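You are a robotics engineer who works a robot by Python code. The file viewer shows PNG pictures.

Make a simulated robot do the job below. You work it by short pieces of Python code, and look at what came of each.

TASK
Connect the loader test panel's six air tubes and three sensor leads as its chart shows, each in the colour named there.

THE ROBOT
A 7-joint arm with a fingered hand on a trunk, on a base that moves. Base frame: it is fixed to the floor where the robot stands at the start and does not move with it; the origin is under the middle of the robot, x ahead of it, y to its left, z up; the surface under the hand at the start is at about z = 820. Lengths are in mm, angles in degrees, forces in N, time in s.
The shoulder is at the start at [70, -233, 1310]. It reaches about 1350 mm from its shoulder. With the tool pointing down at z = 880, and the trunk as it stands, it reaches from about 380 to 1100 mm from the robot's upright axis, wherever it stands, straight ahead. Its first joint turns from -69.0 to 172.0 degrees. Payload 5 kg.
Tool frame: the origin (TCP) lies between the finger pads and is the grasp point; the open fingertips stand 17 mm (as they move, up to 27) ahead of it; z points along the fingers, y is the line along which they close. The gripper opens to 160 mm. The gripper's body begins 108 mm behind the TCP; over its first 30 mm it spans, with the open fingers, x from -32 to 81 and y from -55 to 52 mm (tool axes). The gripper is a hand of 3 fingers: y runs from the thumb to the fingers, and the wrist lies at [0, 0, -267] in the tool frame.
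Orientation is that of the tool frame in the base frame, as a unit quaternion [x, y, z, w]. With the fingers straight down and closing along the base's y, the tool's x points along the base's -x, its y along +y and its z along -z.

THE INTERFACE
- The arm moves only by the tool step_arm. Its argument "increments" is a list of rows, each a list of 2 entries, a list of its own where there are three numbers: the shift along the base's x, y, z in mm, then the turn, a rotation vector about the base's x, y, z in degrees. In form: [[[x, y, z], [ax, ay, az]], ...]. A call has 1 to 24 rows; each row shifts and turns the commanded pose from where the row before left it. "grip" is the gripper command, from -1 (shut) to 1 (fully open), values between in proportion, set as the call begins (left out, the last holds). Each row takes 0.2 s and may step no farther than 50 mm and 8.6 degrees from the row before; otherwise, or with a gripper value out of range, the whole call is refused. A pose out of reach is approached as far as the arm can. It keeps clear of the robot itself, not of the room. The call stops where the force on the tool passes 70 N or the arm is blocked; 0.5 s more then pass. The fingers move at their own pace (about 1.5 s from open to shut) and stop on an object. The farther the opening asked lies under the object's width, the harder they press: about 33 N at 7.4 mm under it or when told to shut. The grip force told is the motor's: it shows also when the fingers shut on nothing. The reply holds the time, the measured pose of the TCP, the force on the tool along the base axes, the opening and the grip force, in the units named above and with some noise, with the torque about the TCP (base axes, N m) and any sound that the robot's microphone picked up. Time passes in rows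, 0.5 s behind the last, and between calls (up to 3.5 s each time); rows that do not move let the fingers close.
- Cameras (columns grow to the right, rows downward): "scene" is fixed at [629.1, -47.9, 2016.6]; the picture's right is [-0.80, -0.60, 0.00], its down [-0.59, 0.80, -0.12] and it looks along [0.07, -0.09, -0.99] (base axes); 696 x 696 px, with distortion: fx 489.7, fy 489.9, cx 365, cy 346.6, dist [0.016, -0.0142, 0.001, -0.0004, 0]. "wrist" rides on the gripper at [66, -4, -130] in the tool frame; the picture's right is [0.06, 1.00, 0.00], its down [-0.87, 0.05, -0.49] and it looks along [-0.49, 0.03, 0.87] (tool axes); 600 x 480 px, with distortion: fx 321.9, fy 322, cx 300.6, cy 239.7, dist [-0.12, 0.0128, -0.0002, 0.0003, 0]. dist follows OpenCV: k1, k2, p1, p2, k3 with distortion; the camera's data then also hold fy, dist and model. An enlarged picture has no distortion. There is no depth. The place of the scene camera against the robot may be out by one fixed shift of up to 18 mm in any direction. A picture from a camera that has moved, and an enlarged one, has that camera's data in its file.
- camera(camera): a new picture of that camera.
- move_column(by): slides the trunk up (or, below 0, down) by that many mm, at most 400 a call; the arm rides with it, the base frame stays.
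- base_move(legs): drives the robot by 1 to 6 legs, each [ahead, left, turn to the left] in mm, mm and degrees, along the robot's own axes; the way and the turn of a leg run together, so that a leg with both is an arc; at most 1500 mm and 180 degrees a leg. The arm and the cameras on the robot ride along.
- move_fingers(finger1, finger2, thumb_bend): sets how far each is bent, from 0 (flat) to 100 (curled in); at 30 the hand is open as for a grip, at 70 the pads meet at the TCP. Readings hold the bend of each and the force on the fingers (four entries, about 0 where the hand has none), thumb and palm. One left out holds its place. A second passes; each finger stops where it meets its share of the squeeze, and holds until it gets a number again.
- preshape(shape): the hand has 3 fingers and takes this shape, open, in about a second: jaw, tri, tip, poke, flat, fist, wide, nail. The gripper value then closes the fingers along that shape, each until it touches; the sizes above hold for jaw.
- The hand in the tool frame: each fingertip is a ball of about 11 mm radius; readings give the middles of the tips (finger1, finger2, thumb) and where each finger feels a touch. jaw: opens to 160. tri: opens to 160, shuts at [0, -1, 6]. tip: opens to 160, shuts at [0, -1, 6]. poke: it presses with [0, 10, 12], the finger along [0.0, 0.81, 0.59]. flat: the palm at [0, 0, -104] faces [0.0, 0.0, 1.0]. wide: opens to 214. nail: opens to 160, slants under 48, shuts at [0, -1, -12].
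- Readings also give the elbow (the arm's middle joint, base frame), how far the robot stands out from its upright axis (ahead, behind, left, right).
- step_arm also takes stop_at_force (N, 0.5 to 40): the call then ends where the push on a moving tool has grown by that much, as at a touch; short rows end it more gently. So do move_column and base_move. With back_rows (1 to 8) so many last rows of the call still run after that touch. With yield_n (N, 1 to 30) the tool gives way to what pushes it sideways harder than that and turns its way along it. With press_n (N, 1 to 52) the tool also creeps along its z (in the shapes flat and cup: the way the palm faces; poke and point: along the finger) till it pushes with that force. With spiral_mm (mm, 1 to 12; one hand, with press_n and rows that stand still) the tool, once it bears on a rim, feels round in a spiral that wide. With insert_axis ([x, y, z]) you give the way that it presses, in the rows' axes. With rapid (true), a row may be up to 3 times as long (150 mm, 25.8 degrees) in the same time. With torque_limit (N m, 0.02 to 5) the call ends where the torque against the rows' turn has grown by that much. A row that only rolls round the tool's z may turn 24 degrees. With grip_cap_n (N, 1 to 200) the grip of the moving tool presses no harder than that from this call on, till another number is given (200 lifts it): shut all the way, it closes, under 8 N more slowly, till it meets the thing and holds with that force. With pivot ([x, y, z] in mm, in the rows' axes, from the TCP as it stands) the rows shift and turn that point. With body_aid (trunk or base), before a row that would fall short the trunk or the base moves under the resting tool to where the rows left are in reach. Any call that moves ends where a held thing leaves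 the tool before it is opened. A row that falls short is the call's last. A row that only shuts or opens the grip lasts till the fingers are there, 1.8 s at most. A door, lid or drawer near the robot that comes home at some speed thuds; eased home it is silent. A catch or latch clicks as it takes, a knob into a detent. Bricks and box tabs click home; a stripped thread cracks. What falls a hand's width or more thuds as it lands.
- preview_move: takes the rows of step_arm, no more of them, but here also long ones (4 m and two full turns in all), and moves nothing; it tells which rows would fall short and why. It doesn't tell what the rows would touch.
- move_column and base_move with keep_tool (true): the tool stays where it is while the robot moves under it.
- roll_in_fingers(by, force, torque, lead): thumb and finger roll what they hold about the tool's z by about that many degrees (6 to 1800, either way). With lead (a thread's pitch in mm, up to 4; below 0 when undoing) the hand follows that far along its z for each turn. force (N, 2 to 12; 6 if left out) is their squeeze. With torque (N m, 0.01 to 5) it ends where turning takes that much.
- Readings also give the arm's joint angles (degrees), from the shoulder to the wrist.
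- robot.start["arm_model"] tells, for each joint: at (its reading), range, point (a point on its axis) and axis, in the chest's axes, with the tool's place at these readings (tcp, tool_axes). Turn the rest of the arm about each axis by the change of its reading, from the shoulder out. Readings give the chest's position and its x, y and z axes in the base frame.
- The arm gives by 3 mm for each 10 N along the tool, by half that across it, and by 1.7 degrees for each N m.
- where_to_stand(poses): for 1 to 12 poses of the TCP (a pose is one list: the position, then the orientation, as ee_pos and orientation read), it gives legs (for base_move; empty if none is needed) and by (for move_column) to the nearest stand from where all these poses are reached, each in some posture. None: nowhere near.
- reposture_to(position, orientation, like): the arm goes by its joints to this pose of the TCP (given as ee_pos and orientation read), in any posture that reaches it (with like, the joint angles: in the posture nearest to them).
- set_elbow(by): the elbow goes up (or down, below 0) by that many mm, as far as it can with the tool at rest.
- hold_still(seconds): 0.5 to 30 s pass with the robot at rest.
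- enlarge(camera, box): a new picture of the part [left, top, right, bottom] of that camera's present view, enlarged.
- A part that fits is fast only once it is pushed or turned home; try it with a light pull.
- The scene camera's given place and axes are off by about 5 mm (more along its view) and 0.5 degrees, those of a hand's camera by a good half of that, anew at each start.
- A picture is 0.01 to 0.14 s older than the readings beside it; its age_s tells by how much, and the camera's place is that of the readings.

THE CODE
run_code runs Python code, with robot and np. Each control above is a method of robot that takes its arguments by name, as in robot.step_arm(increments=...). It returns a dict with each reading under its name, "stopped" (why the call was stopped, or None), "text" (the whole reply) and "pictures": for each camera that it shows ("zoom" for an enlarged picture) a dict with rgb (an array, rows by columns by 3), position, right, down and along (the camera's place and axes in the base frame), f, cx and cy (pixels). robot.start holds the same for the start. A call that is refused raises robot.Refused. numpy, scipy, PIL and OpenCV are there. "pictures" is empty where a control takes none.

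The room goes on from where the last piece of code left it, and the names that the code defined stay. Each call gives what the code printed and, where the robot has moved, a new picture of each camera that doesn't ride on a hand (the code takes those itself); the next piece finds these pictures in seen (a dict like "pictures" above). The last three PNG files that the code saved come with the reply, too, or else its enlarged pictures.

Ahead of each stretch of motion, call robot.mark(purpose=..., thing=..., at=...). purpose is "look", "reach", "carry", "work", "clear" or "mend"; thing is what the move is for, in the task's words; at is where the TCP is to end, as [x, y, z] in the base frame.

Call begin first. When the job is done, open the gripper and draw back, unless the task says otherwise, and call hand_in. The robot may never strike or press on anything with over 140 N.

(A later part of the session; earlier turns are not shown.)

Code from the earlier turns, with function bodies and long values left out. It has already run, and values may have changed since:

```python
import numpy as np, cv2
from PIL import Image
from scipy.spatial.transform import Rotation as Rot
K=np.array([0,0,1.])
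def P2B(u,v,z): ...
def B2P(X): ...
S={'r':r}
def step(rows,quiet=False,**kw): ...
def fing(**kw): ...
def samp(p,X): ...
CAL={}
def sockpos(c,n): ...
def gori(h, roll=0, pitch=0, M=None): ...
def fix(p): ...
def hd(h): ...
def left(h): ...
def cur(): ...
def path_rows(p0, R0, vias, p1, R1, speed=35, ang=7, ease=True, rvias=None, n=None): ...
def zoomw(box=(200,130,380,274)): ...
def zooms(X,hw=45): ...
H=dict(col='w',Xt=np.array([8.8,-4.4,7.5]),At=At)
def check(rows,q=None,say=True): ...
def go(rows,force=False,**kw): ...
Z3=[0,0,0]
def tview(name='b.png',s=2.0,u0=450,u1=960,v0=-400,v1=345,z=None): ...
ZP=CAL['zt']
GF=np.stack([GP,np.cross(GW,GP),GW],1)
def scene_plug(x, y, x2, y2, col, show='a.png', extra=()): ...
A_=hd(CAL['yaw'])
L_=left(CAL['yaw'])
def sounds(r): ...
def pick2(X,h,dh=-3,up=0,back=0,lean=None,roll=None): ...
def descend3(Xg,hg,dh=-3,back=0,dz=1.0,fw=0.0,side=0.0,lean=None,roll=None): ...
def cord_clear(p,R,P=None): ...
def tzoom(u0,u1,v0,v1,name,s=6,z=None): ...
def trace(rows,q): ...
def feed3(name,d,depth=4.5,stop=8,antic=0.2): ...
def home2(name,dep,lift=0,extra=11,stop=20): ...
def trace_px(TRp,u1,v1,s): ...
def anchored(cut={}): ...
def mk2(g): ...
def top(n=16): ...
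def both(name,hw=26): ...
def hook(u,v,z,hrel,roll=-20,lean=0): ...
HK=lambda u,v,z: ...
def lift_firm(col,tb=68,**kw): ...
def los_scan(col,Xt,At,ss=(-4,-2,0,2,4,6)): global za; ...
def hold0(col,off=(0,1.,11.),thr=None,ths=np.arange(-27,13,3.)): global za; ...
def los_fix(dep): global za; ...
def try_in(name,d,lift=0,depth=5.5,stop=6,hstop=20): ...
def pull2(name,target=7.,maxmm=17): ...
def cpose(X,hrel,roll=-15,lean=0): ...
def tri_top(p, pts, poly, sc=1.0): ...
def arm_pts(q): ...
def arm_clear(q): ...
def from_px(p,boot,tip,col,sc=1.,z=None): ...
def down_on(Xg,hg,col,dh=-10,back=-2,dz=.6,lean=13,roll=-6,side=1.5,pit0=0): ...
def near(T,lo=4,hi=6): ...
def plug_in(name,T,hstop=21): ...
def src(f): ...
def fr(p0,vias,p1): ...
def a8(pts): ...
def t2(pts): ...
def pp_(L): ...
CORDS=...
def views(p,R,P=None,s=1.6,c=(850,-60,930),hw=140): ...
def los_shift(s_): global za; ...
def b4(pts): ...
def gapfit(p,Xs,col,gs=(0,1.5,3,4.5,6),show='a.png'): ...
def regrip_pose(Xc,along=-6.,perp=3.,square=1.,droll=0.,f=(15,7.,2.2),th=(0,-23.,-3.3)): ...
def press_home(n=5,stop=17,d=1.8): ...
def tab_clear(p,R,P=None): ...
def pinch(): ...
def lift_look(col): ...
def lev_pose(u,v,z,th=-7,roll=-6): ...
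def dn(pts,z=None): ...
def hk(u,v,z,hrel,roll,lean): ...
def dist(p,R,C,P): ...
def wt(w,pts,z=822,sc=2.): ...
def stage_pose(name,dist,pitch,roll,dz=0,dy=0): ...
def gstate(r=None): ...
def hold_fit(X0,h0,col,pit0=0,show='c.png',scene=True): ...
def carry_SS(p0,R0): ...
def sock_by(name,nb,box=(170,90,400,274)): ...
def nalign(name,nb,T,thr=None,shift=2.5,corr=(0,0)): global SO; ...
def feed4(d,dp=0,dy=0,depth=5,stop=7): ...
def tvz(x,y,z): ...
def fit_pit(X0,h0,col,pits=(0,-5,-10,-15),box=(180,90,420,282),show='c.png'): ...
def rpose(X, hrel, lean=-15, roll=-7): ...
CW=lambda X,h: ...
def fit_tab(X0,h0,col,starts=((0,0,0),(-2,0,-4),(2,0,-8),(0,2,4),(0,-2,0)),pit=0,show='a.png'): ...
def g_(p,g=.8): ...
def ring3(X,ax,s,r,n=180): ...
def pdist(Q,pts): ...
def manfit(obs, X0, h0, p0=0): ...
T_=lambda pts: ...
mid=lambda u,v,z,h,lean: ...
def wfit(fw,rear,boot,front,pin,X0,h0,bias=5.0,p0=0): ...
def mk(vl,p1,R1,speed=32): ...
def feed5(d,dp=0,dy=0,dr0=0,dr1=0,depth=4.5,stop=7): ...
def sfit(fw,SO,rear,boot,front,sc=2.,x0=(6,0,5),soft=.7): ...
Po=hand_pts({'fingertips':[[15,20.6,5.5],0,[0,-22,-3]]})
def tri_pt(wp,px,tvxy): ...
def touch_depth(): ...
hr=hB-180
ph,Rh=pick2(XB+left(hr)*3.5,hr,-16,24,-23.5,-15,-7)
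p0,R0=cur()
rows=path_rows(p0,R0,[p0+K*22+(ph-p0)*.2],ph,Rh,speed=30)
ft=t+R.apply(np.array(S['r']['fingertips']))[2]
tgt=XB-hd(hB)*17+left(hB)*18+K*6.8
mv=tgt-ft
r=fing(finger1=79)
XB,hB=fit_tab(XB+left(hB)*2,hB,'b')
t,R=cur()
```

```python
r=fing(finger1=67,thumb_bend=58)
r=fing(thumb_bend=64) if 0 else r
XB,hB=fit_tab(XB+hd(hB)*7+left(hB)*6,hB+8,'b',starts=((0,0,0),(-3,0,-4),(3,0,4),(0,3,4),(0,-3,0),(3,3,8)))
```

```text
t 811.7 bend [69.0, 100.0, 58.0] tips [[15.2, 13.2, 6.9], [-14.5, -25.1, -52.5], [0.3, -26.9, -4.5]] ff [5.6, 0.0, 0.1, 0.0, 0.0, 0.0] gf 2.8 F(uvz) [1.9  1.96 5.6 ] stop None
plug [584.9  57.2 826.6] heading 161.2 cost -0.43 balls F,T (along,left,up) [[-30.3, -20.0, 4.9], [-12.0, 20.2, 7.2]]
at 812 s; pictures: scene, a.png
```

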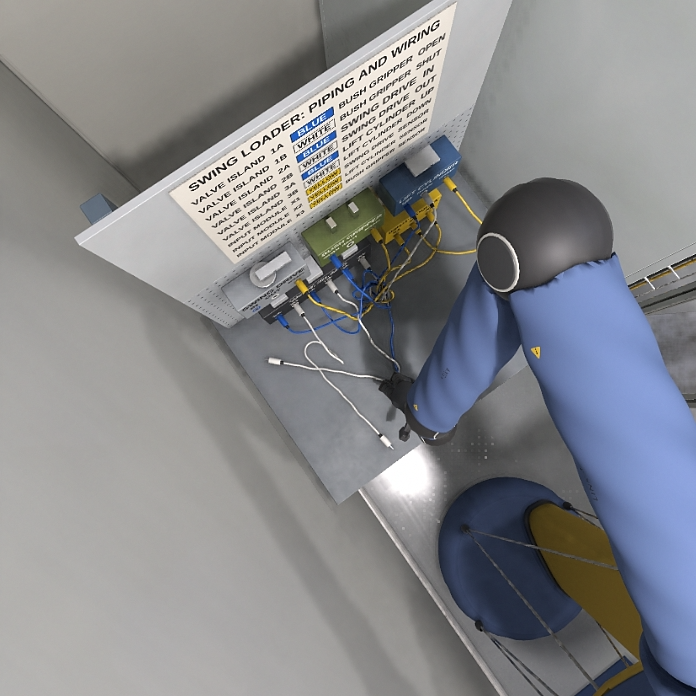

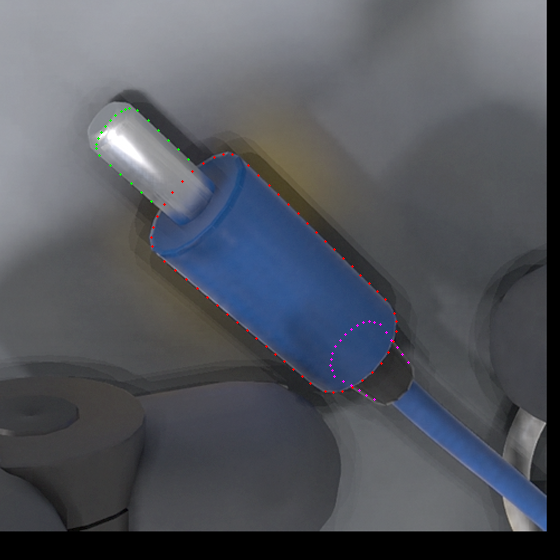

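```python
def place(X,hrel_hand,along,up,lean,roll,f=(15,4.5,1.),th=(0,-18,-3.),hplug=None):
    R=gori(hrel_hand,roll,lean,GF); m=(np.array(f)+th)/2; p=X+hd(hplug)*along+K*up-R.apply(m)
    ft=p+R.apply(np.array([f,th]))-X; print('closed balls',np.round([ft@hd(hplug),ft@left(hplug),ft[:,2]],1).T.tolist())
    ft=p+R.apply(np.array(S['r']['fingertips']))[[0,2]]-X; print('open balls',np.round([ft@hd(hplug),ft@left(hplug),ft[:,2]],1).T.tolist()); return p,R
pn,Rn=place(XB,hB-180-8,-2.5,7.0,-15,-6,hplug=hB); p0,R0=cur(); comp=np.array(S['r']['contact_force'])*0.3
rows=path_rows(p0,R0,[p0+(pn-p0)*.4+K*4],pn+comp,Rn,n=3); r=go(rows); print(r['finger forces'])
XB,hB=fit_tab(XB,hB,'b',show='b.png')
r=fing(finger1=76,thumb_bend=63)
XB,hB=fit_tab(XB,hB,'b'); t,R=cur(); H.update(col='b',Xt=R.inv().apply(XB-t),At=R.inv().apply(hd(hB))); gstate()
```

```text
closed balls [[-2.2, -13.7, 6.9], [-2.8, 13.7, 7.1]]
open balls [[-8.0, -21.9, 4.1], [2.0, 21.2, 5.7]]
sim: rows 3 margin 20 clear 177 ok True end [ 20. 102. -98. 124.  -7. -45. 130.] elbow [ 639.  -80. 1570.]
t 812.8 P [597.15  54.49 839.3 ] F(uvz) [-0.04 -0.22  0.5 ] M [0.01, 0.01, 0.0] open 32.7 gf 0.1 J [19.2, 101.6, -97.3, 124.3, -7.8, -45.4, 130.5] stop: None
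[0.0, 0.1, 0.0, 0.0, 0.1, 0.0]
plug [583.9  58.2 826.6] heading 161.1 cost -0.37 balls F,T (along,left,up) [[-11.3, -24.9, 6.4], [-0.8, 21.3, 4.6]]
t 814.0 bend [74.0, 100.0, 63.0] tips [[15.5, 3.9, 0.2], [-14.5, -25.1, -52.5], [-0.5, -18.9, -3.6]] ff [12.7, 0.0, 0.1, 0.0, 13.7, 0.0] gf 13.5 F(uvz) [ 0.05 -0.51  0.4 ] stop None
plug [584.4  58.9 826.6] heading 165.0 cost -0.27 balls F,T (along,left,up) [[-3.5, -11.8, 7.5], [-3.0, 16.3, 7.6]]
  N 12.7 13.7 tips [15.5  3.9  0.2] [ -0.5 -18.9  -3.6] dist 28.1 touch [10.1, -2.0, 8.1] [7.2, -14.1, 7.9] apart 12.4 | ahead 3.3 off 7.9
at 814 s; pictures: scene, b.png, a.png
```

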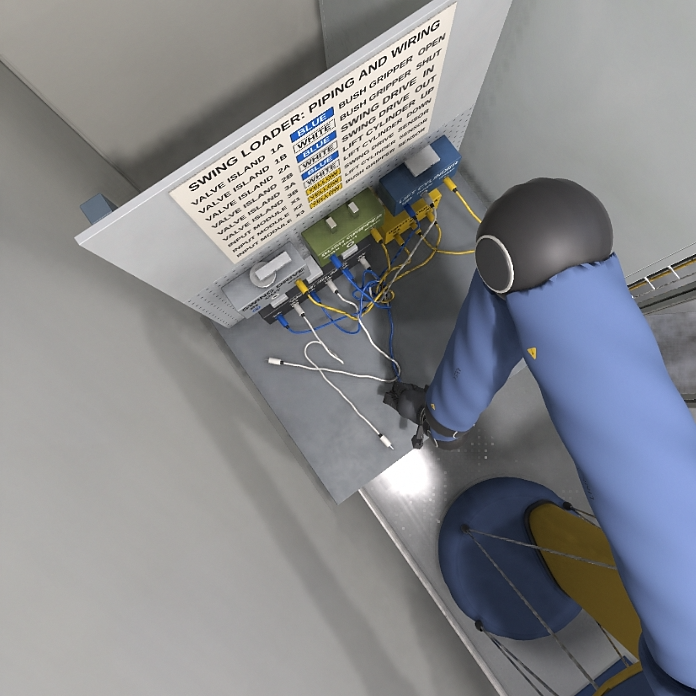

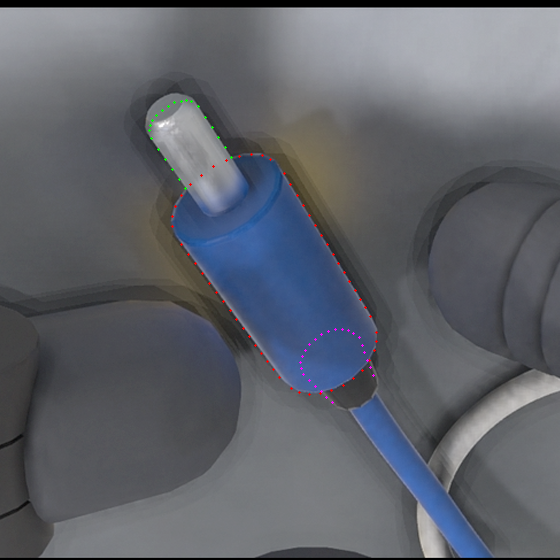

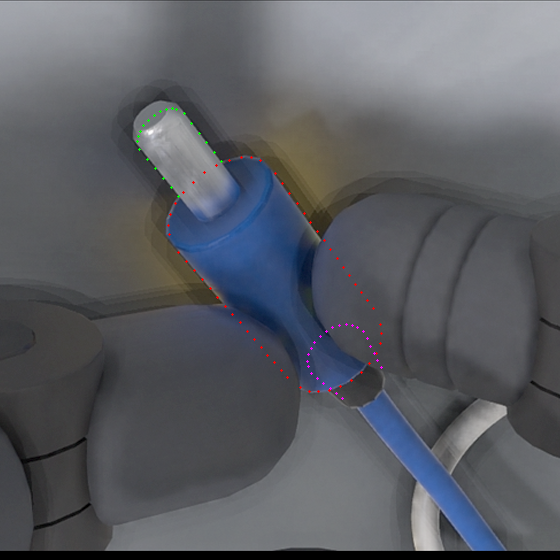

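```python
p0,R0=cur(); Xe=P2B(478,100,836); pe=p0+(Xe-XB)
robot.mark(purpose='work',thing='draw slack of the blue air tube from 2A out of the tangle',at=pe.tolist())
rows=path_rows(p0,R0,[p0+K*4+(pe-p0)*.08],pe,R0,speed=12)
r=go(rows,stop_at_force=7.5); print(B2P(cur()[0]-p0).round(),r['finger forces'],r['fingertips'],r.get('touch'),sounds(r))
tview('b.png'); z=zoomw((200,110,400,270)); Image.fromarray(g_(z)).save('a.png')
```

```text
sim: rows 11 margin 11 clear 178 ok True end [ 21.  96. -94. 133. -21. -59. 142.] elbow [ 649.  -59. 1514.]
t 819.0 P [502.49  93.01 849.7 ] F(uvz) [ 4.02 -1.46  1.4 ] M [-0.02, -0.03, 0.0] open 11.7 gf 16.1 J [20.1, 96.6, -93.4, 132.5, -18.9, -57.5, 140.3] stop: stopped in row 11: the force on the tool changed by as much as was asked; the commanded pose now lies on the row's line, as far along as the tool got
[-94.  38.  11.] [15.5, 0.0, 0.0, 0.1, 15.7, 0.0] [[14.9, 2.7, -0.9], [-14.5, -25.1, -52.5], [0.4, -17.7, -3.0]] [[10.6, -1.7, 6.4], None, [6.3, -13.3, 6.9]] []
at 823 s; pictures: scene, b.png, a.png
```

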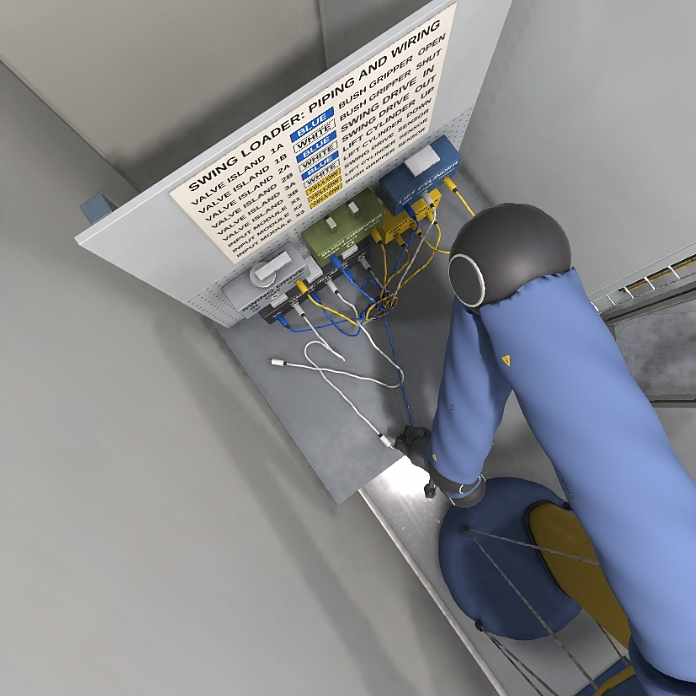

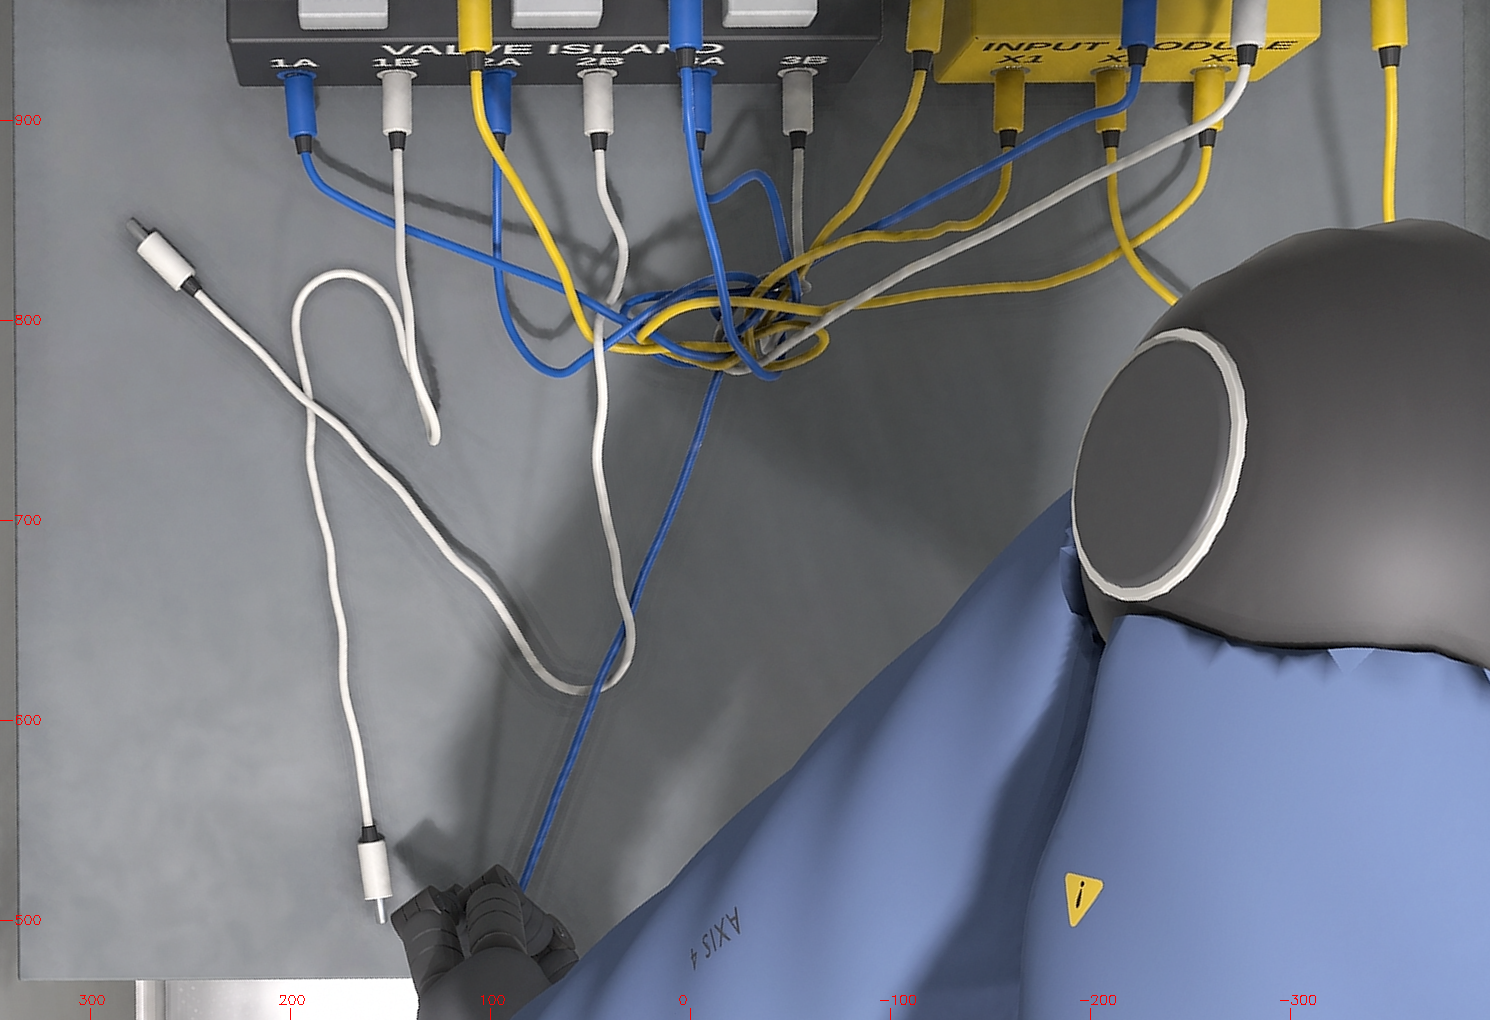

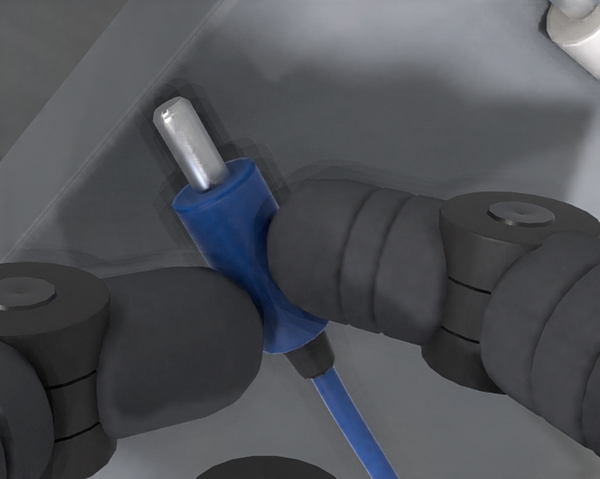

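```python
def rowview(name,names,z=None,s=7):
    ims=[]
    for n in names:
        sp=sockpos(CAL,n); zs=fix(zooms(sp-A_*12,14)); vv,uu=np.meshgrid(np.arange(17,-17,-1/s),np.arange(8,-44,-1/s)); Xg=sp+uu[...,None]*A_+vv[...,None]*L_
        im=(255*(samp(zs,Xg)/255.)**.65).astype(np.uint8).copy(); y=int((8+28)*s); cv2.line(im,(0,y),(25,y),(255,0,0),1); cv2.line(im,(im.shape[1]-25,y),(im.shape[1],y),(255,0,0),1); cv2.putText(im,n,(4,im.shape[0]-8),0,.6,(255,0,0),2); ims.append(im)
    n=6; ims+=[np.zeros_like(ims[0])]*(-len(ims)%n); Image.fromarray(np.vstack([np.hstack(ims[i:i+n]) for i in range(0,len(ims),n)])).save(name)
rowview('a.png',['1A','1B','2A','2B','3A','3B','X1','X2','X3','SS','OPEN','GS','UP','DOWN','LS'])
```

```text
at 827 s; pictures: a.png
```

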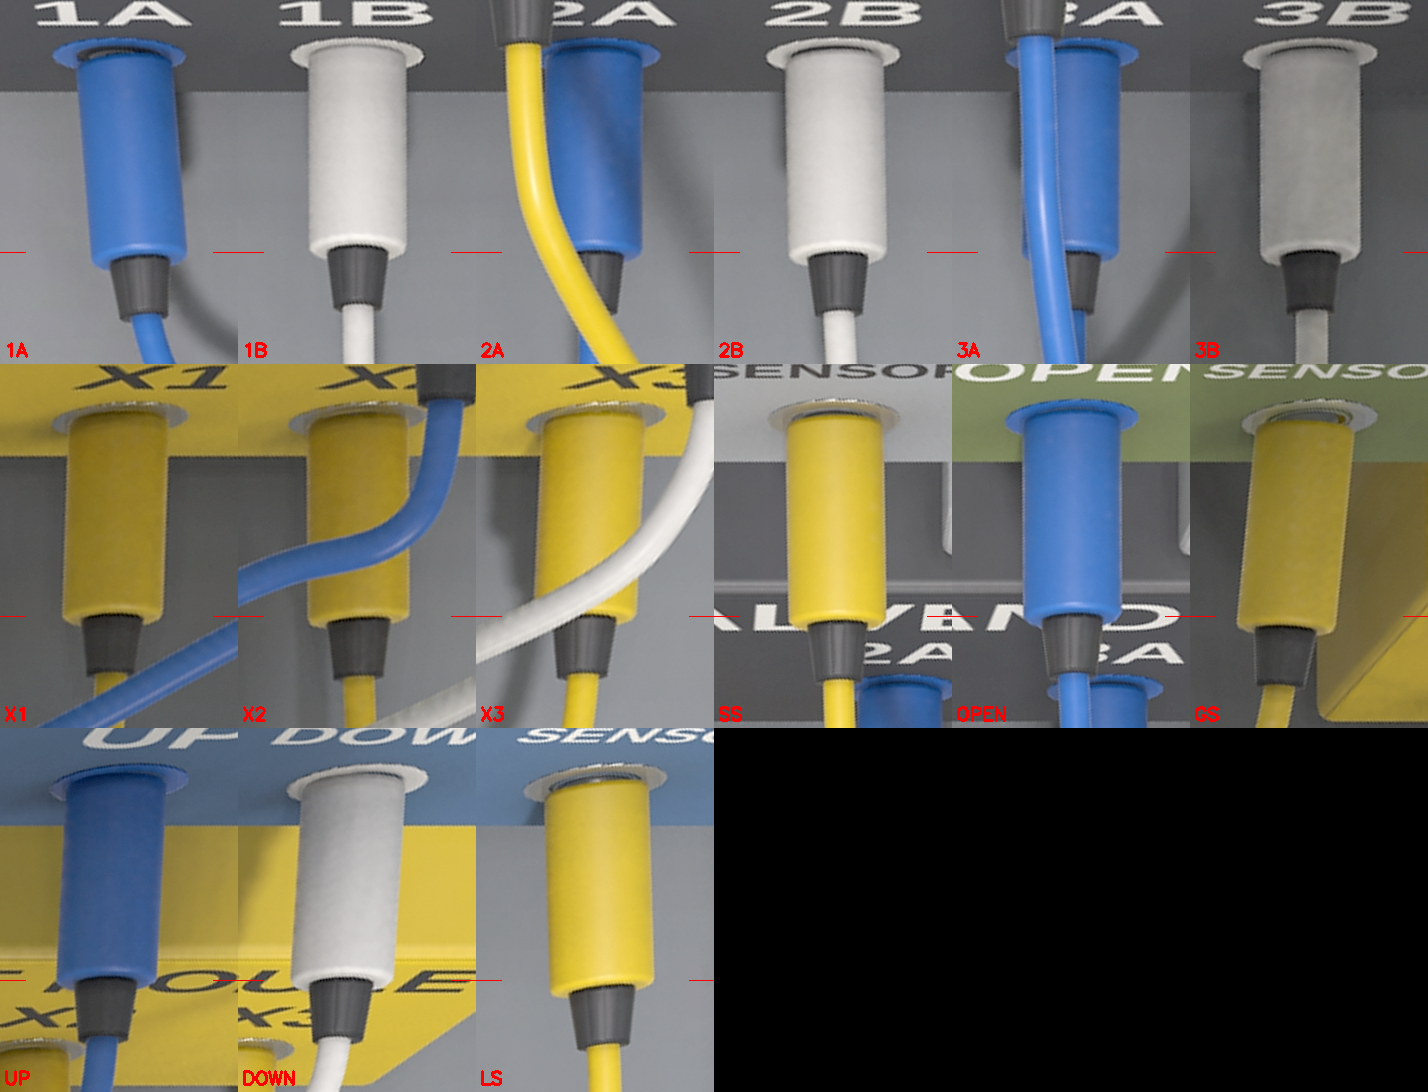

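```python
p1,R1=cur(); pe=p1+P2B(-14,26,12); rows=path_rows(p1,R1,[],pe,R1,speed=7)
r=go(rows,stop_at_force=4.5); print(B2P(cur()[0]-p1).round(),r['finger forces'],r['fingertips'],r.get('touch'),sounds(r))
tview('b.png'); z=zoomw((200,110,400,270)); Image.fromarray(g_(z)).save('a.png')
```

```text
sim: rows 6 margin 10 clear 189 ok True end [ 23.  95. -90. 134. -31. -59. 150.] elbow [ 649.  -55. 1509.]
t 833.0 P [493.43 115.42 859.7 ] F(uvz) [ 6.93 -3.69  1.4 ] M [-0.04, -0.05, 0.03] open 12.1 gf 16.5 J [22.0, 95.5, -90.1, 133.9, -29.7, -58.5, 148.3] stop: stopped in row 6: the force on the tool changed by as much as was asked; the commanded pose now lies on the row's line, as far along as the tool got
[-12.  24.  10.] [16.0, 0.0, 0.1, 0.0, 16.2, 0.0] [[15.4, 3.8, -0.4], [-14.5, -25.1, -52.5], [0.4, -17.7, -3.0]] [[11.1, -2.3, 6.2], None, [6.1, -12.5, 6.7]] []
at 833 s; pictures: scene, b.png, a.png
```

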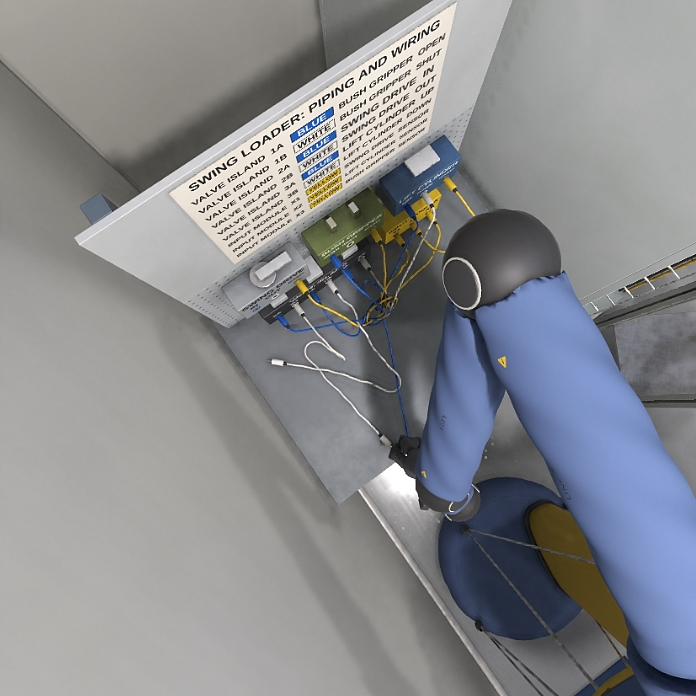

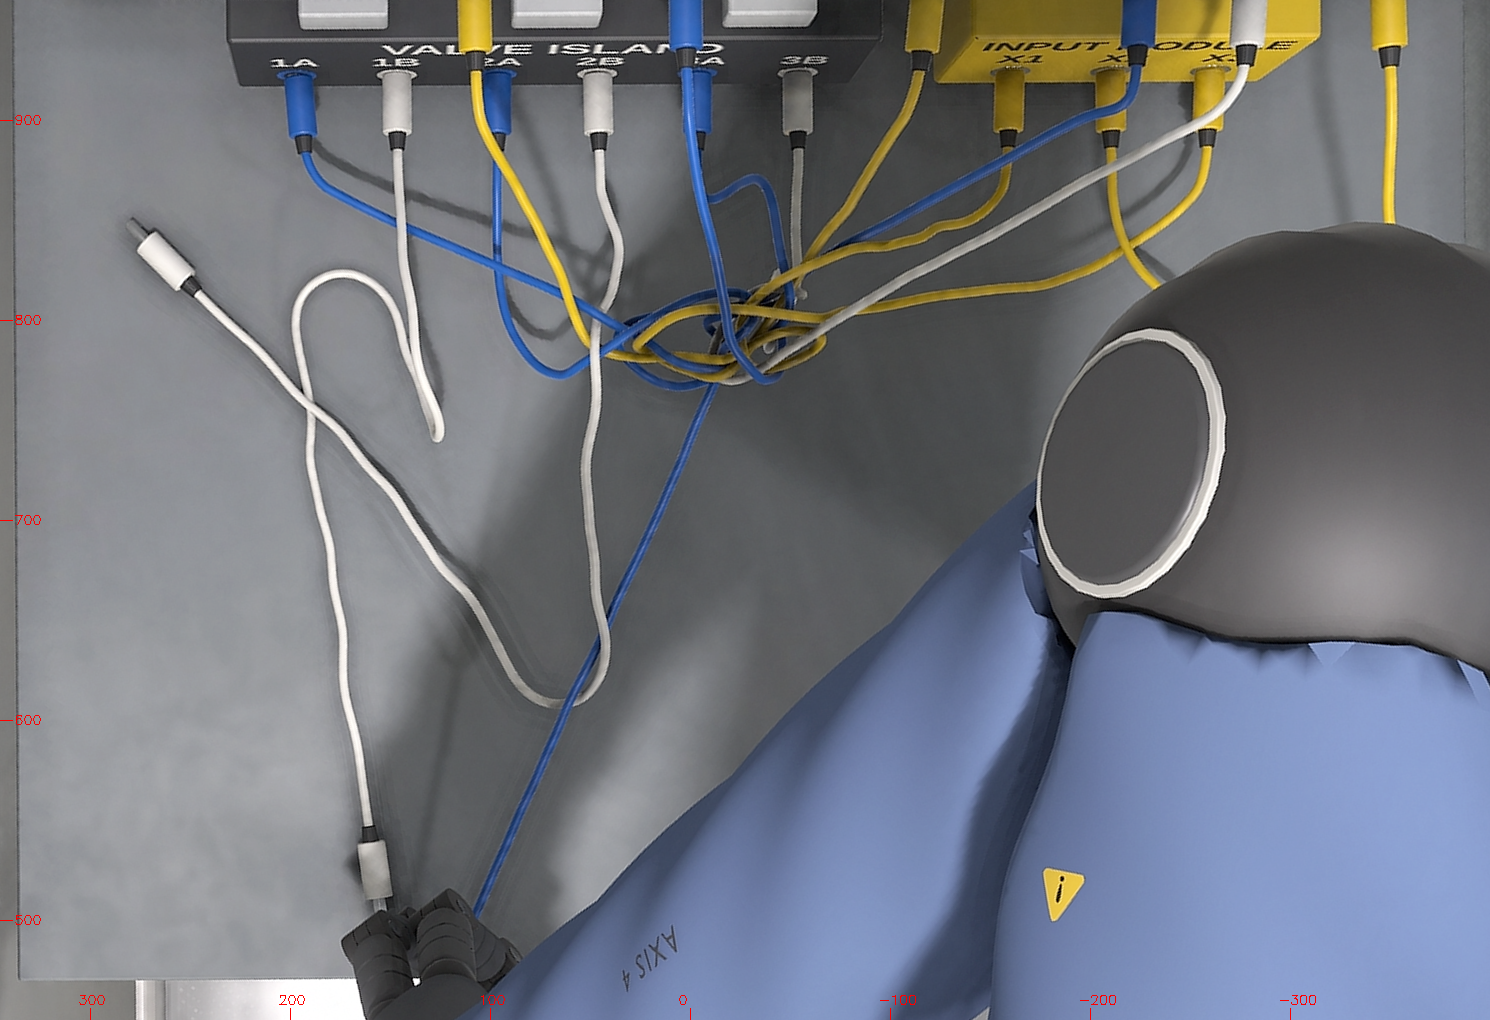

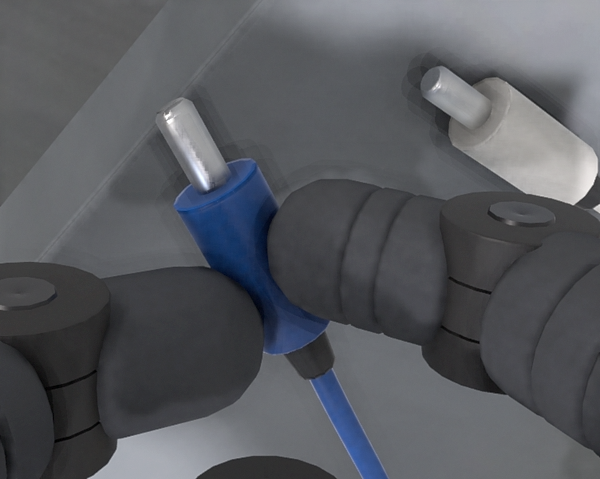

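```python
r=robot.hold_still(seconds=1.5); S['r']=r; print(B2P(r['contact_force']))
p1,R1=cur(); Xn=p1+R1.apply(H['Xt']); print(B2P(Xn)); Xe=P2B(540,72,827.3); pb=p1+(Xe-Xn)+np.array(r['contact_force'])*0.3
robot.mark(purpose='carry',thing='lay the blue plug down to regrip it',at=pb.tolist())
rows=path_rows(p1,R1,[p1+(pb-p1)*.65+K*6],pb,R1,speed=16); r=go(rows); print(r['finger forces'])
tview('b.png')
```

```text
[ 6.18 -2.98  1.3 ]
[478.28 120.79 849.02]
sim: rows 7 margin 10 clear 176 ok True end [ 18.  99. -96. 128.  -9. -51. 133.] elbow [ 644.  -71. 1550.]
t 836.4 P [554.    67.31 839.4 ] F(uvz) [ 0.47 -0.17  4.2 ] M [0.06, 0.07, 0.01] open 11.8 gf 10.6 J [17.5, 99.5, -95.3, 127.8, -9.2, -50.6, 132.6] stop: None
[10.9, 0.0, 0.0, 0.1, 9.5, 0.1]
at 836 s; pictures: scene, b.png
```

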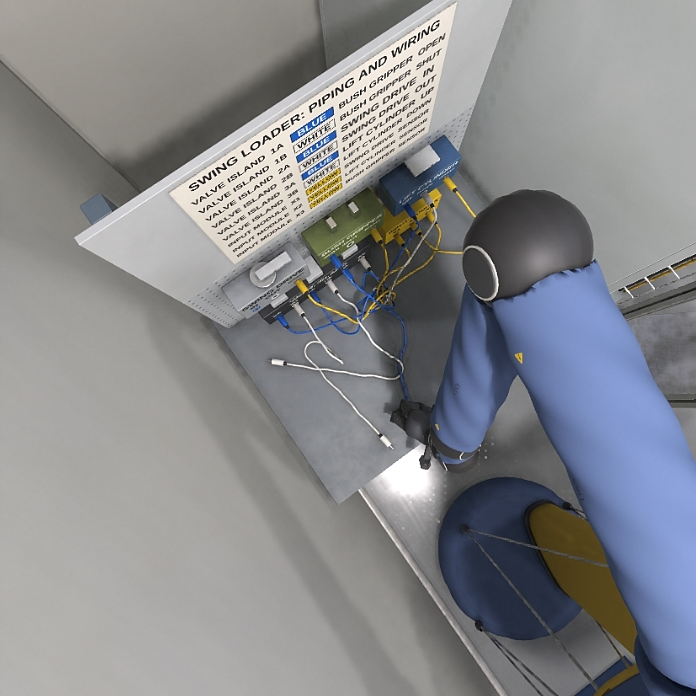

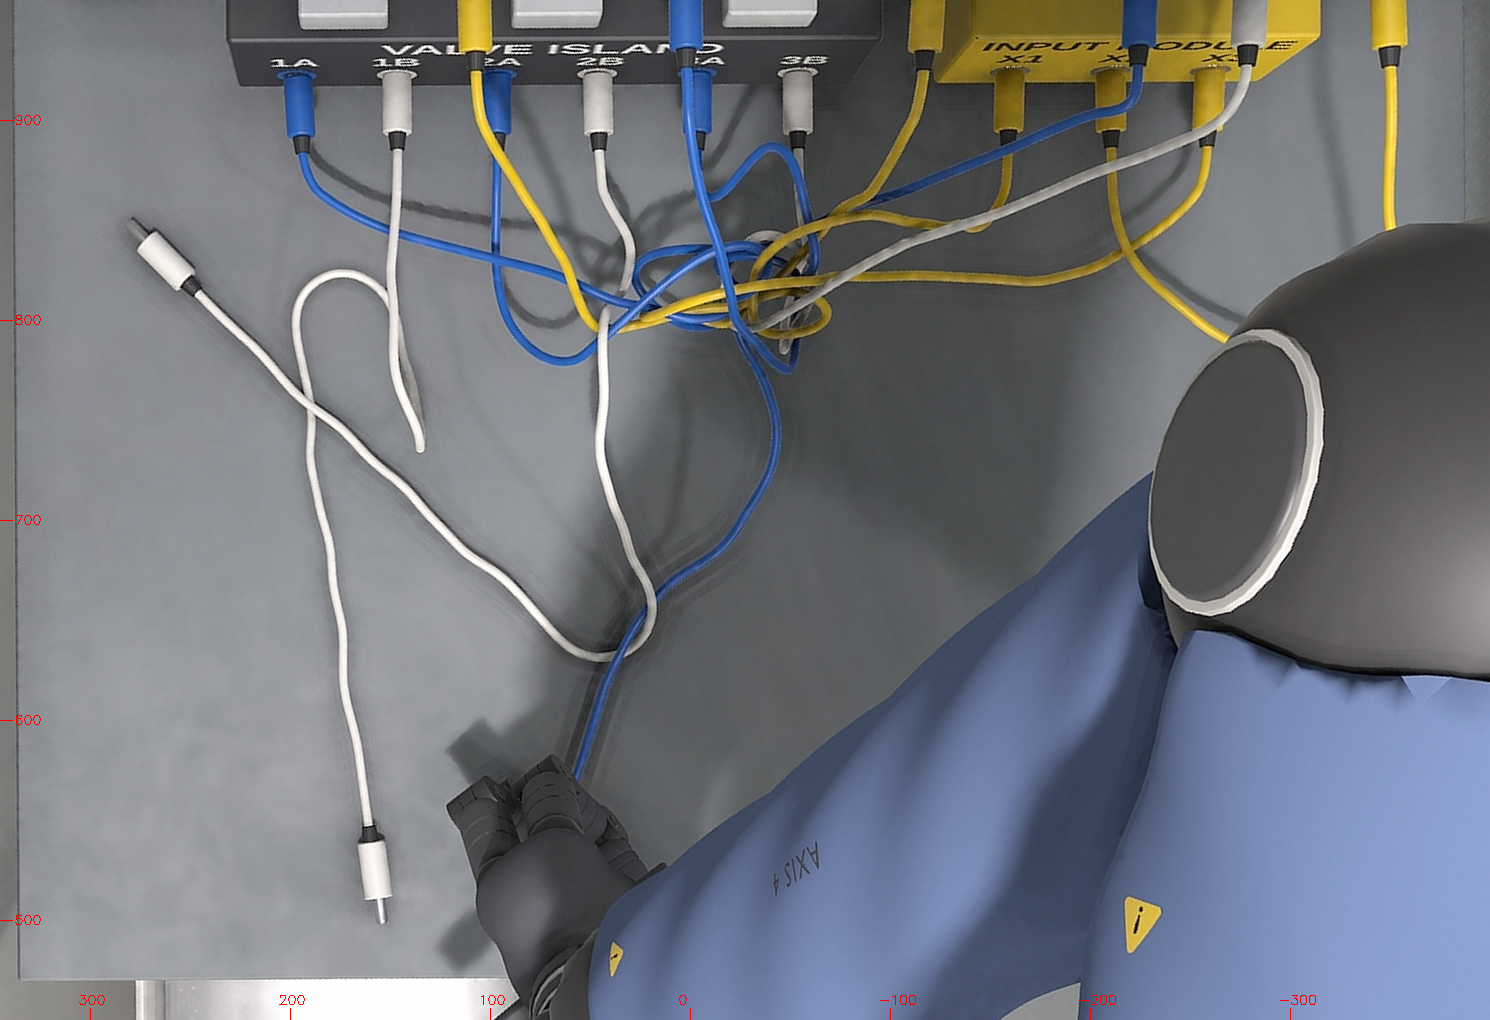

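```python
r=fing(finger1=65,thumb_bend=56); t,R=cur()
Xn=t+R.apply(H['Xt']); XB,hB=fit_tab(np.r_[Xn[:2],ZP],165-17.5,'b',starts=((0,0,0),(-4,0,-6),(4,0,0),(0,4,4),(0,-4,0),(-4,-4,-6),(4,4,6)))
CORDS['X3']=T_([(1207,150,873),(1190,220,868),(1080,272,880),(900,277,915),(800,283,935),(700,300,925),(640,325,900)])
CORDS['OPEN']=T_([(685,70,1024),(695,150,1015),(720,260,975),(745,335,930),(790,370,880)])
CORDS['W1']=T_([(605,315,900),(603,440,865),(620,520,850),(650,590,835),(640,645,823),(590,657,822),(520,600,822),(440,520,822),(310,400,826),(195,290,823)])
CORDS['W3']=dn([(875,-210,1024),(860,-203,1020),(846,-185,1008)]+[tuple(tvz(1050,190,985)),tuple(tvz(900,250,945)),tuple(tvz(765,325,900))])
p0,R0=cur(); ph,Rh=pick2(XB,hB,-12,26,0,7,-5)
vs=[mid(545,68,865,-12,-12),mid(555,72,893,50,-5),mid(550,74,890,108,2)]
f=fr(p0,[v[0] for v in vs],ph); rows=path_rows(p0,R0,[v[0] for v in vs],ph,Rh,speed=34,ang=8.4,rvias=[(a,v[1]) for a,v in zip(f,vs)])
print(len(rows)); check(rows); trace(rows,None)
p=np.array(p0); R=R0; m=[]
for d_,rv in rows:
    p=p+d_; R=Rot.from_rotvec(np.radians(rv))*R; m.append(cord_clear(p,R,Po))
print(m, cord_clear(ph-K*26,Rh,Po))
```

```text
t 837.8 bend [65.0, 100.0, 58.0] tips [[14.6, 20.7, 6.3], [-14.5, -25.1, -52.5], [0.1, -25.6, -4.0]] ff [0.0, 0.0, 0.0, 0.0, 1.8, 0.0] gf 0.8 F(uvz) [0.05 1.17 1.9 ] stop None
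plug [543.5  74.1 826.6] heading 160.0 cost -0.39 balls F,T (along,left,up) [[-10.2, -23.3, 7.3], [1.6, 24.9, 5.8]]
22
sim: rows 22 margin 12 clear 135 ok True end [ -8. 101. -74.  98.  -1.  46. -41.] elbow [ 648.  -29. 1574.]
     [ 16. 101. -97. 129.  -1. -52. 123.] 15 189 [ 642.  -73. 1565.]
     [  12.  103. -105.  131.   32.  -44.   78.] 13 217 [ 637.  -77. 1590.]
     [   9.  105. -109.  128.   43.  -28.   52.] 16 227 [ 634.  -78. 1607.]
     [   7.  106. -109.  122.   44.  -11.   33.] 22 209 [ 632.  -75. 1621.]
     [   5.  106. -106.  115.   42.    8.   18.] 29 205 [ 633.  -70. 1623.]
     [   3.  106. -100.  109.   34.   24.    1.] 35 213 [ 635.  -60. 1623.]
     [ -2. 105. -88. 103.  19.  39. -19.] 41 162 [ 641.  -45. 1606.]
     [ -8. 101. -74.  98.  -1.  46. -41.] 46 135 [ 648.  -29. 1574.]
     [ -8. 101. -74.  98.  -1.  46. -41.] 46 135 [ 648.  -29. 1574.]
[{}, {}, {}, {}, {}, {}, {}, {}, {}, {}, {}, {}, {}, {}, {}, {}, {}, {}, {}, {}, {}, {}] {}
at 838 s; pictures: scene, a.png
```

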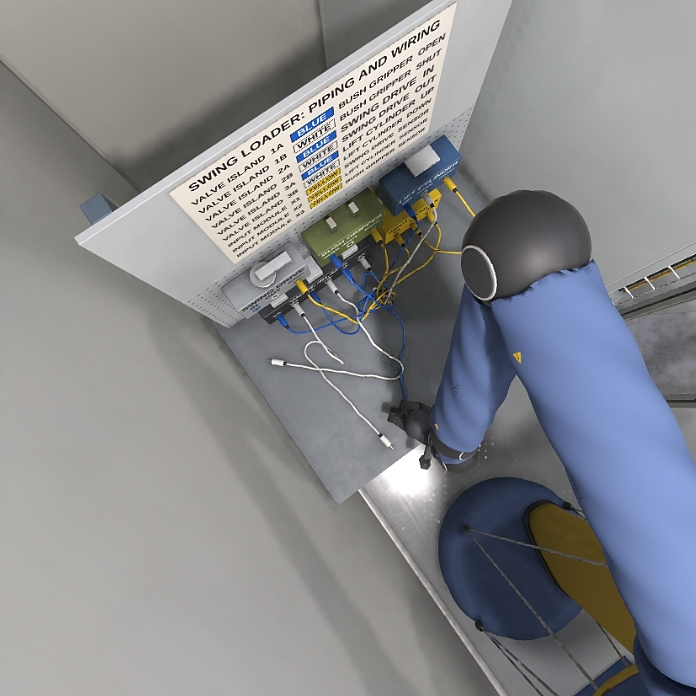

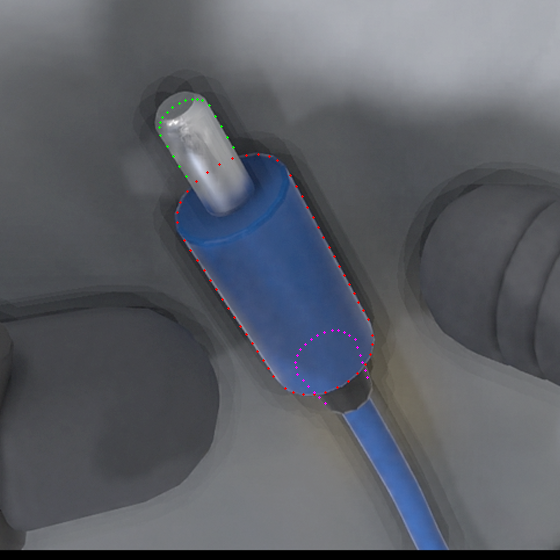

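```python
robot.mark(purpose='reach',thing='free plug of the blue air tube from 2A',at=(ph-K*26).tolist())
r=go(rows); r=fing(finger1=65,thumb_bend=62)
XB,hB=fit_tab(XB,hB,'b',show='b.png')
r=descend3(XB+left(hB)*1.2,hB,dh=-12,back=0.3,dz=.5,lean=7,roll=-5)
XB,hB=fit_tab(XB,hB,'b')
```

```text
sim: rows 22 margin 12 clear 135 ok True end [ -8. 101. -74.  98.  -1.  46. -41.] elbow [ 648.  -29. 1574.]
t 842.7 P [548.35  77.9  866.  ] F(uvz) [0.11 0.98 0.4 ] M [-0.04, -0.01, 0.03] open 38.5 gf 0.0 J [-7.5, 101.6, -74.7, 98.2, -0.5, 45.7, -41.4] stop: None
t 843.6 bend [65.0, 100.0, 63.0] tips [[14.6, 20.7, 6.3], [-14.5, -25.1, -52.5], [-0.8, -18.5, -3.1]] ff [0.0, 0.1, 0.0, 0.1, 0.1, 0.0] gf 0.1 F(uvz) [-0.14 -0.57 -0.2 ] stop None
plug [544.3  71.8 826.6] heading 160.1 cost -0.57 balls F,T (along,left,up) [[1.2, 18.5, 34.3], [-10.1, -23.2, 32.7]]
sim: rows 3 margin 46 clear 137 ok True end [ -8.  99. -74.  96.  -1.  45. -42.] elbow [ 651.  -33. 1549.]
t 844.8 P [547.84  73.23 838.1 ] F(uvz) [0.38 0.12 0.5 ] M [0.0, -0.02, 0.0] open 27.8 gf 0.3 J [-8.0, 98.9, -74.2, 96.0, -1.4, 45.2, -42.3] stop: None
vs plan along,left,z [ 0.6  1.4 -0.5] ff [0.0, 0.0, 0.0, 0.0, 0.4, 0.0] []
plug [543.9  70.3 826.6] heading 159.9 cost -0.52 balls F,T (along,left,up) [[1.3, 21.7, 7.6], [-11.1, -19.5, 6.1]]
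at 845 s; pictures: scene, b.png, a.png
```

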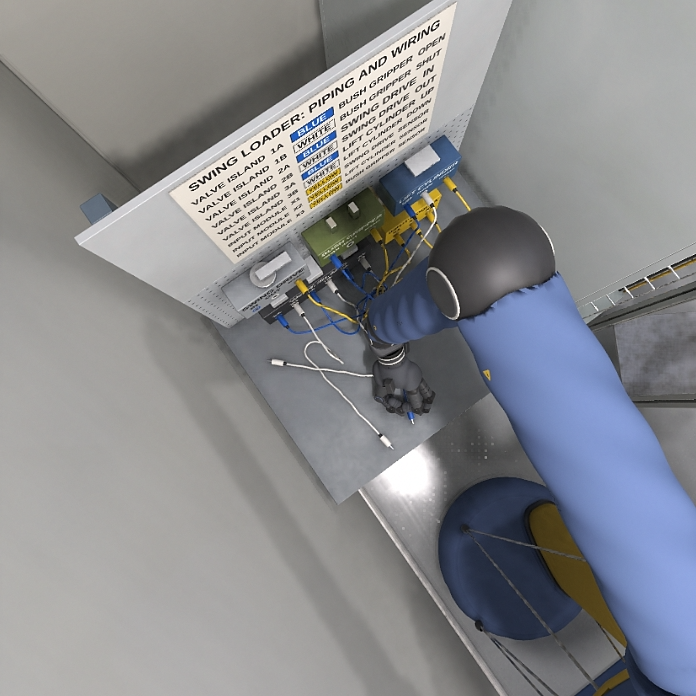

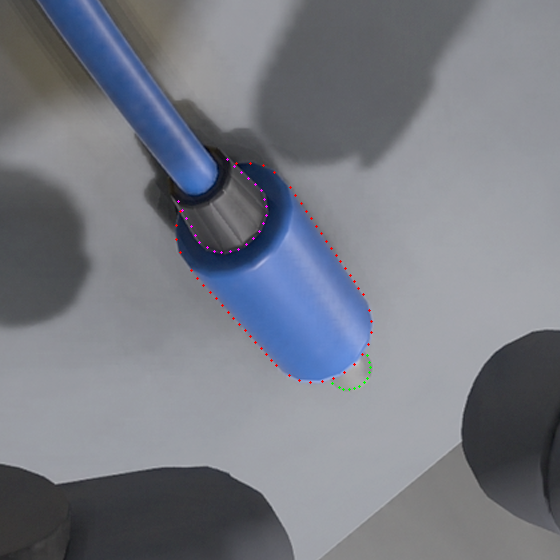

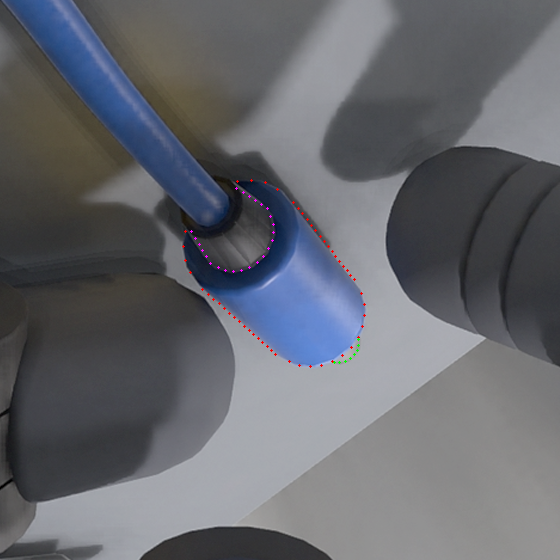

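```python
r=fing(finger1=76)
XB,hB=fit_tab(XB-left(hB)*4,hB,'b',show='b.png'); t,R=cur(); H.update(col='b',Xt=R.inv().apply(XB-t),At=R.inv().apply(hd(hB))); gstate(); print(H['Xt'],H['At'])
if min(r['finger forces'][0],r['finger forces'][4])>11:
    robot.mark(purpose='carry',thing='blue air tube plug to SWING DRIVE IN',at=(sockpos(CAL,'IN')-A_*30).tolist())
    r=step([[(K*4).tolist(),Z3],[(K*5).tolist(),Z3]]); print(r['finger forces'],r['fingertips'],r.get('touch'))
    t,R=cur(); X,h_,p_=hold_fit(t+R.apply(H['Xt']),hB,'b',show='a.png')
```

```text
t 846.1 bend [74.0, 100.0, 61.0] tips [[16.1, 2.7, -0.7], [-14.5, -25.1, -52.5], [0.2, -19.6, -4.3]] ff [16.4, 0.0, 0.0, 0.1, 14.5, 0.0] gf 15.8 F(uvz) [-0.99 -0.52  3.3 ] stop None
plug [548.4  73.6 826.6] heading 159.2 cost -0.28 balls F,T (along,left,up) [[-8.7, 12.6, 5.2], [-9.0, -15.0, 6.8]]
  N 16.4 14.5 tips [16.1  2.7 -0.7] [  0.2 -19.6  -4.3] dist 27.6 touch [13.5, -2.3, 7.2] [7.2, -14.2, 6.4] apart 13.5 | ahead 8.8 off 6.1
[ 6.32 -6.84  7.96] [-0.64  0.36  0.68]
t 846.9 P [547.02  73.81 847.6 ] F(uvz) [ 0.32 -0.01 -0.2 ] M [0.0, -0.01, 0.01] open 13.4 gf 14.5 J [-7.9, 99.8, -74.5, 96.8, -1.0, 45.3, -42.0] stop: None
[13.9, 0.0, 0.0, 0.1, 15.3, 0.0] [[15.1, 4.5, -0.4], [-14.5, -25.1, -52.5], [0.2, -19.6, -4.3]] [[10.1, -1.8, 7.6], None, [7.0, -15.5, 6.0]]
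plug [547.6  75.2 835.4] heading rel 158.6 pitch 1.1 cost -0.5
  hold [ 5.96 -6.6   8.18] [-0.66  0.36  0.66]
  N 13.9 15.3 tips [15.1  4.5 -0.4] [  0.2 -19.6  -4.3] dist 28.6 touch [10.1, -1.8, 7.6] [7.0, -15.5, 6.0] apart 14.1 | ahead 8.4 off 6.6
at 847 s; pictures: scene, b.png, a.png
```

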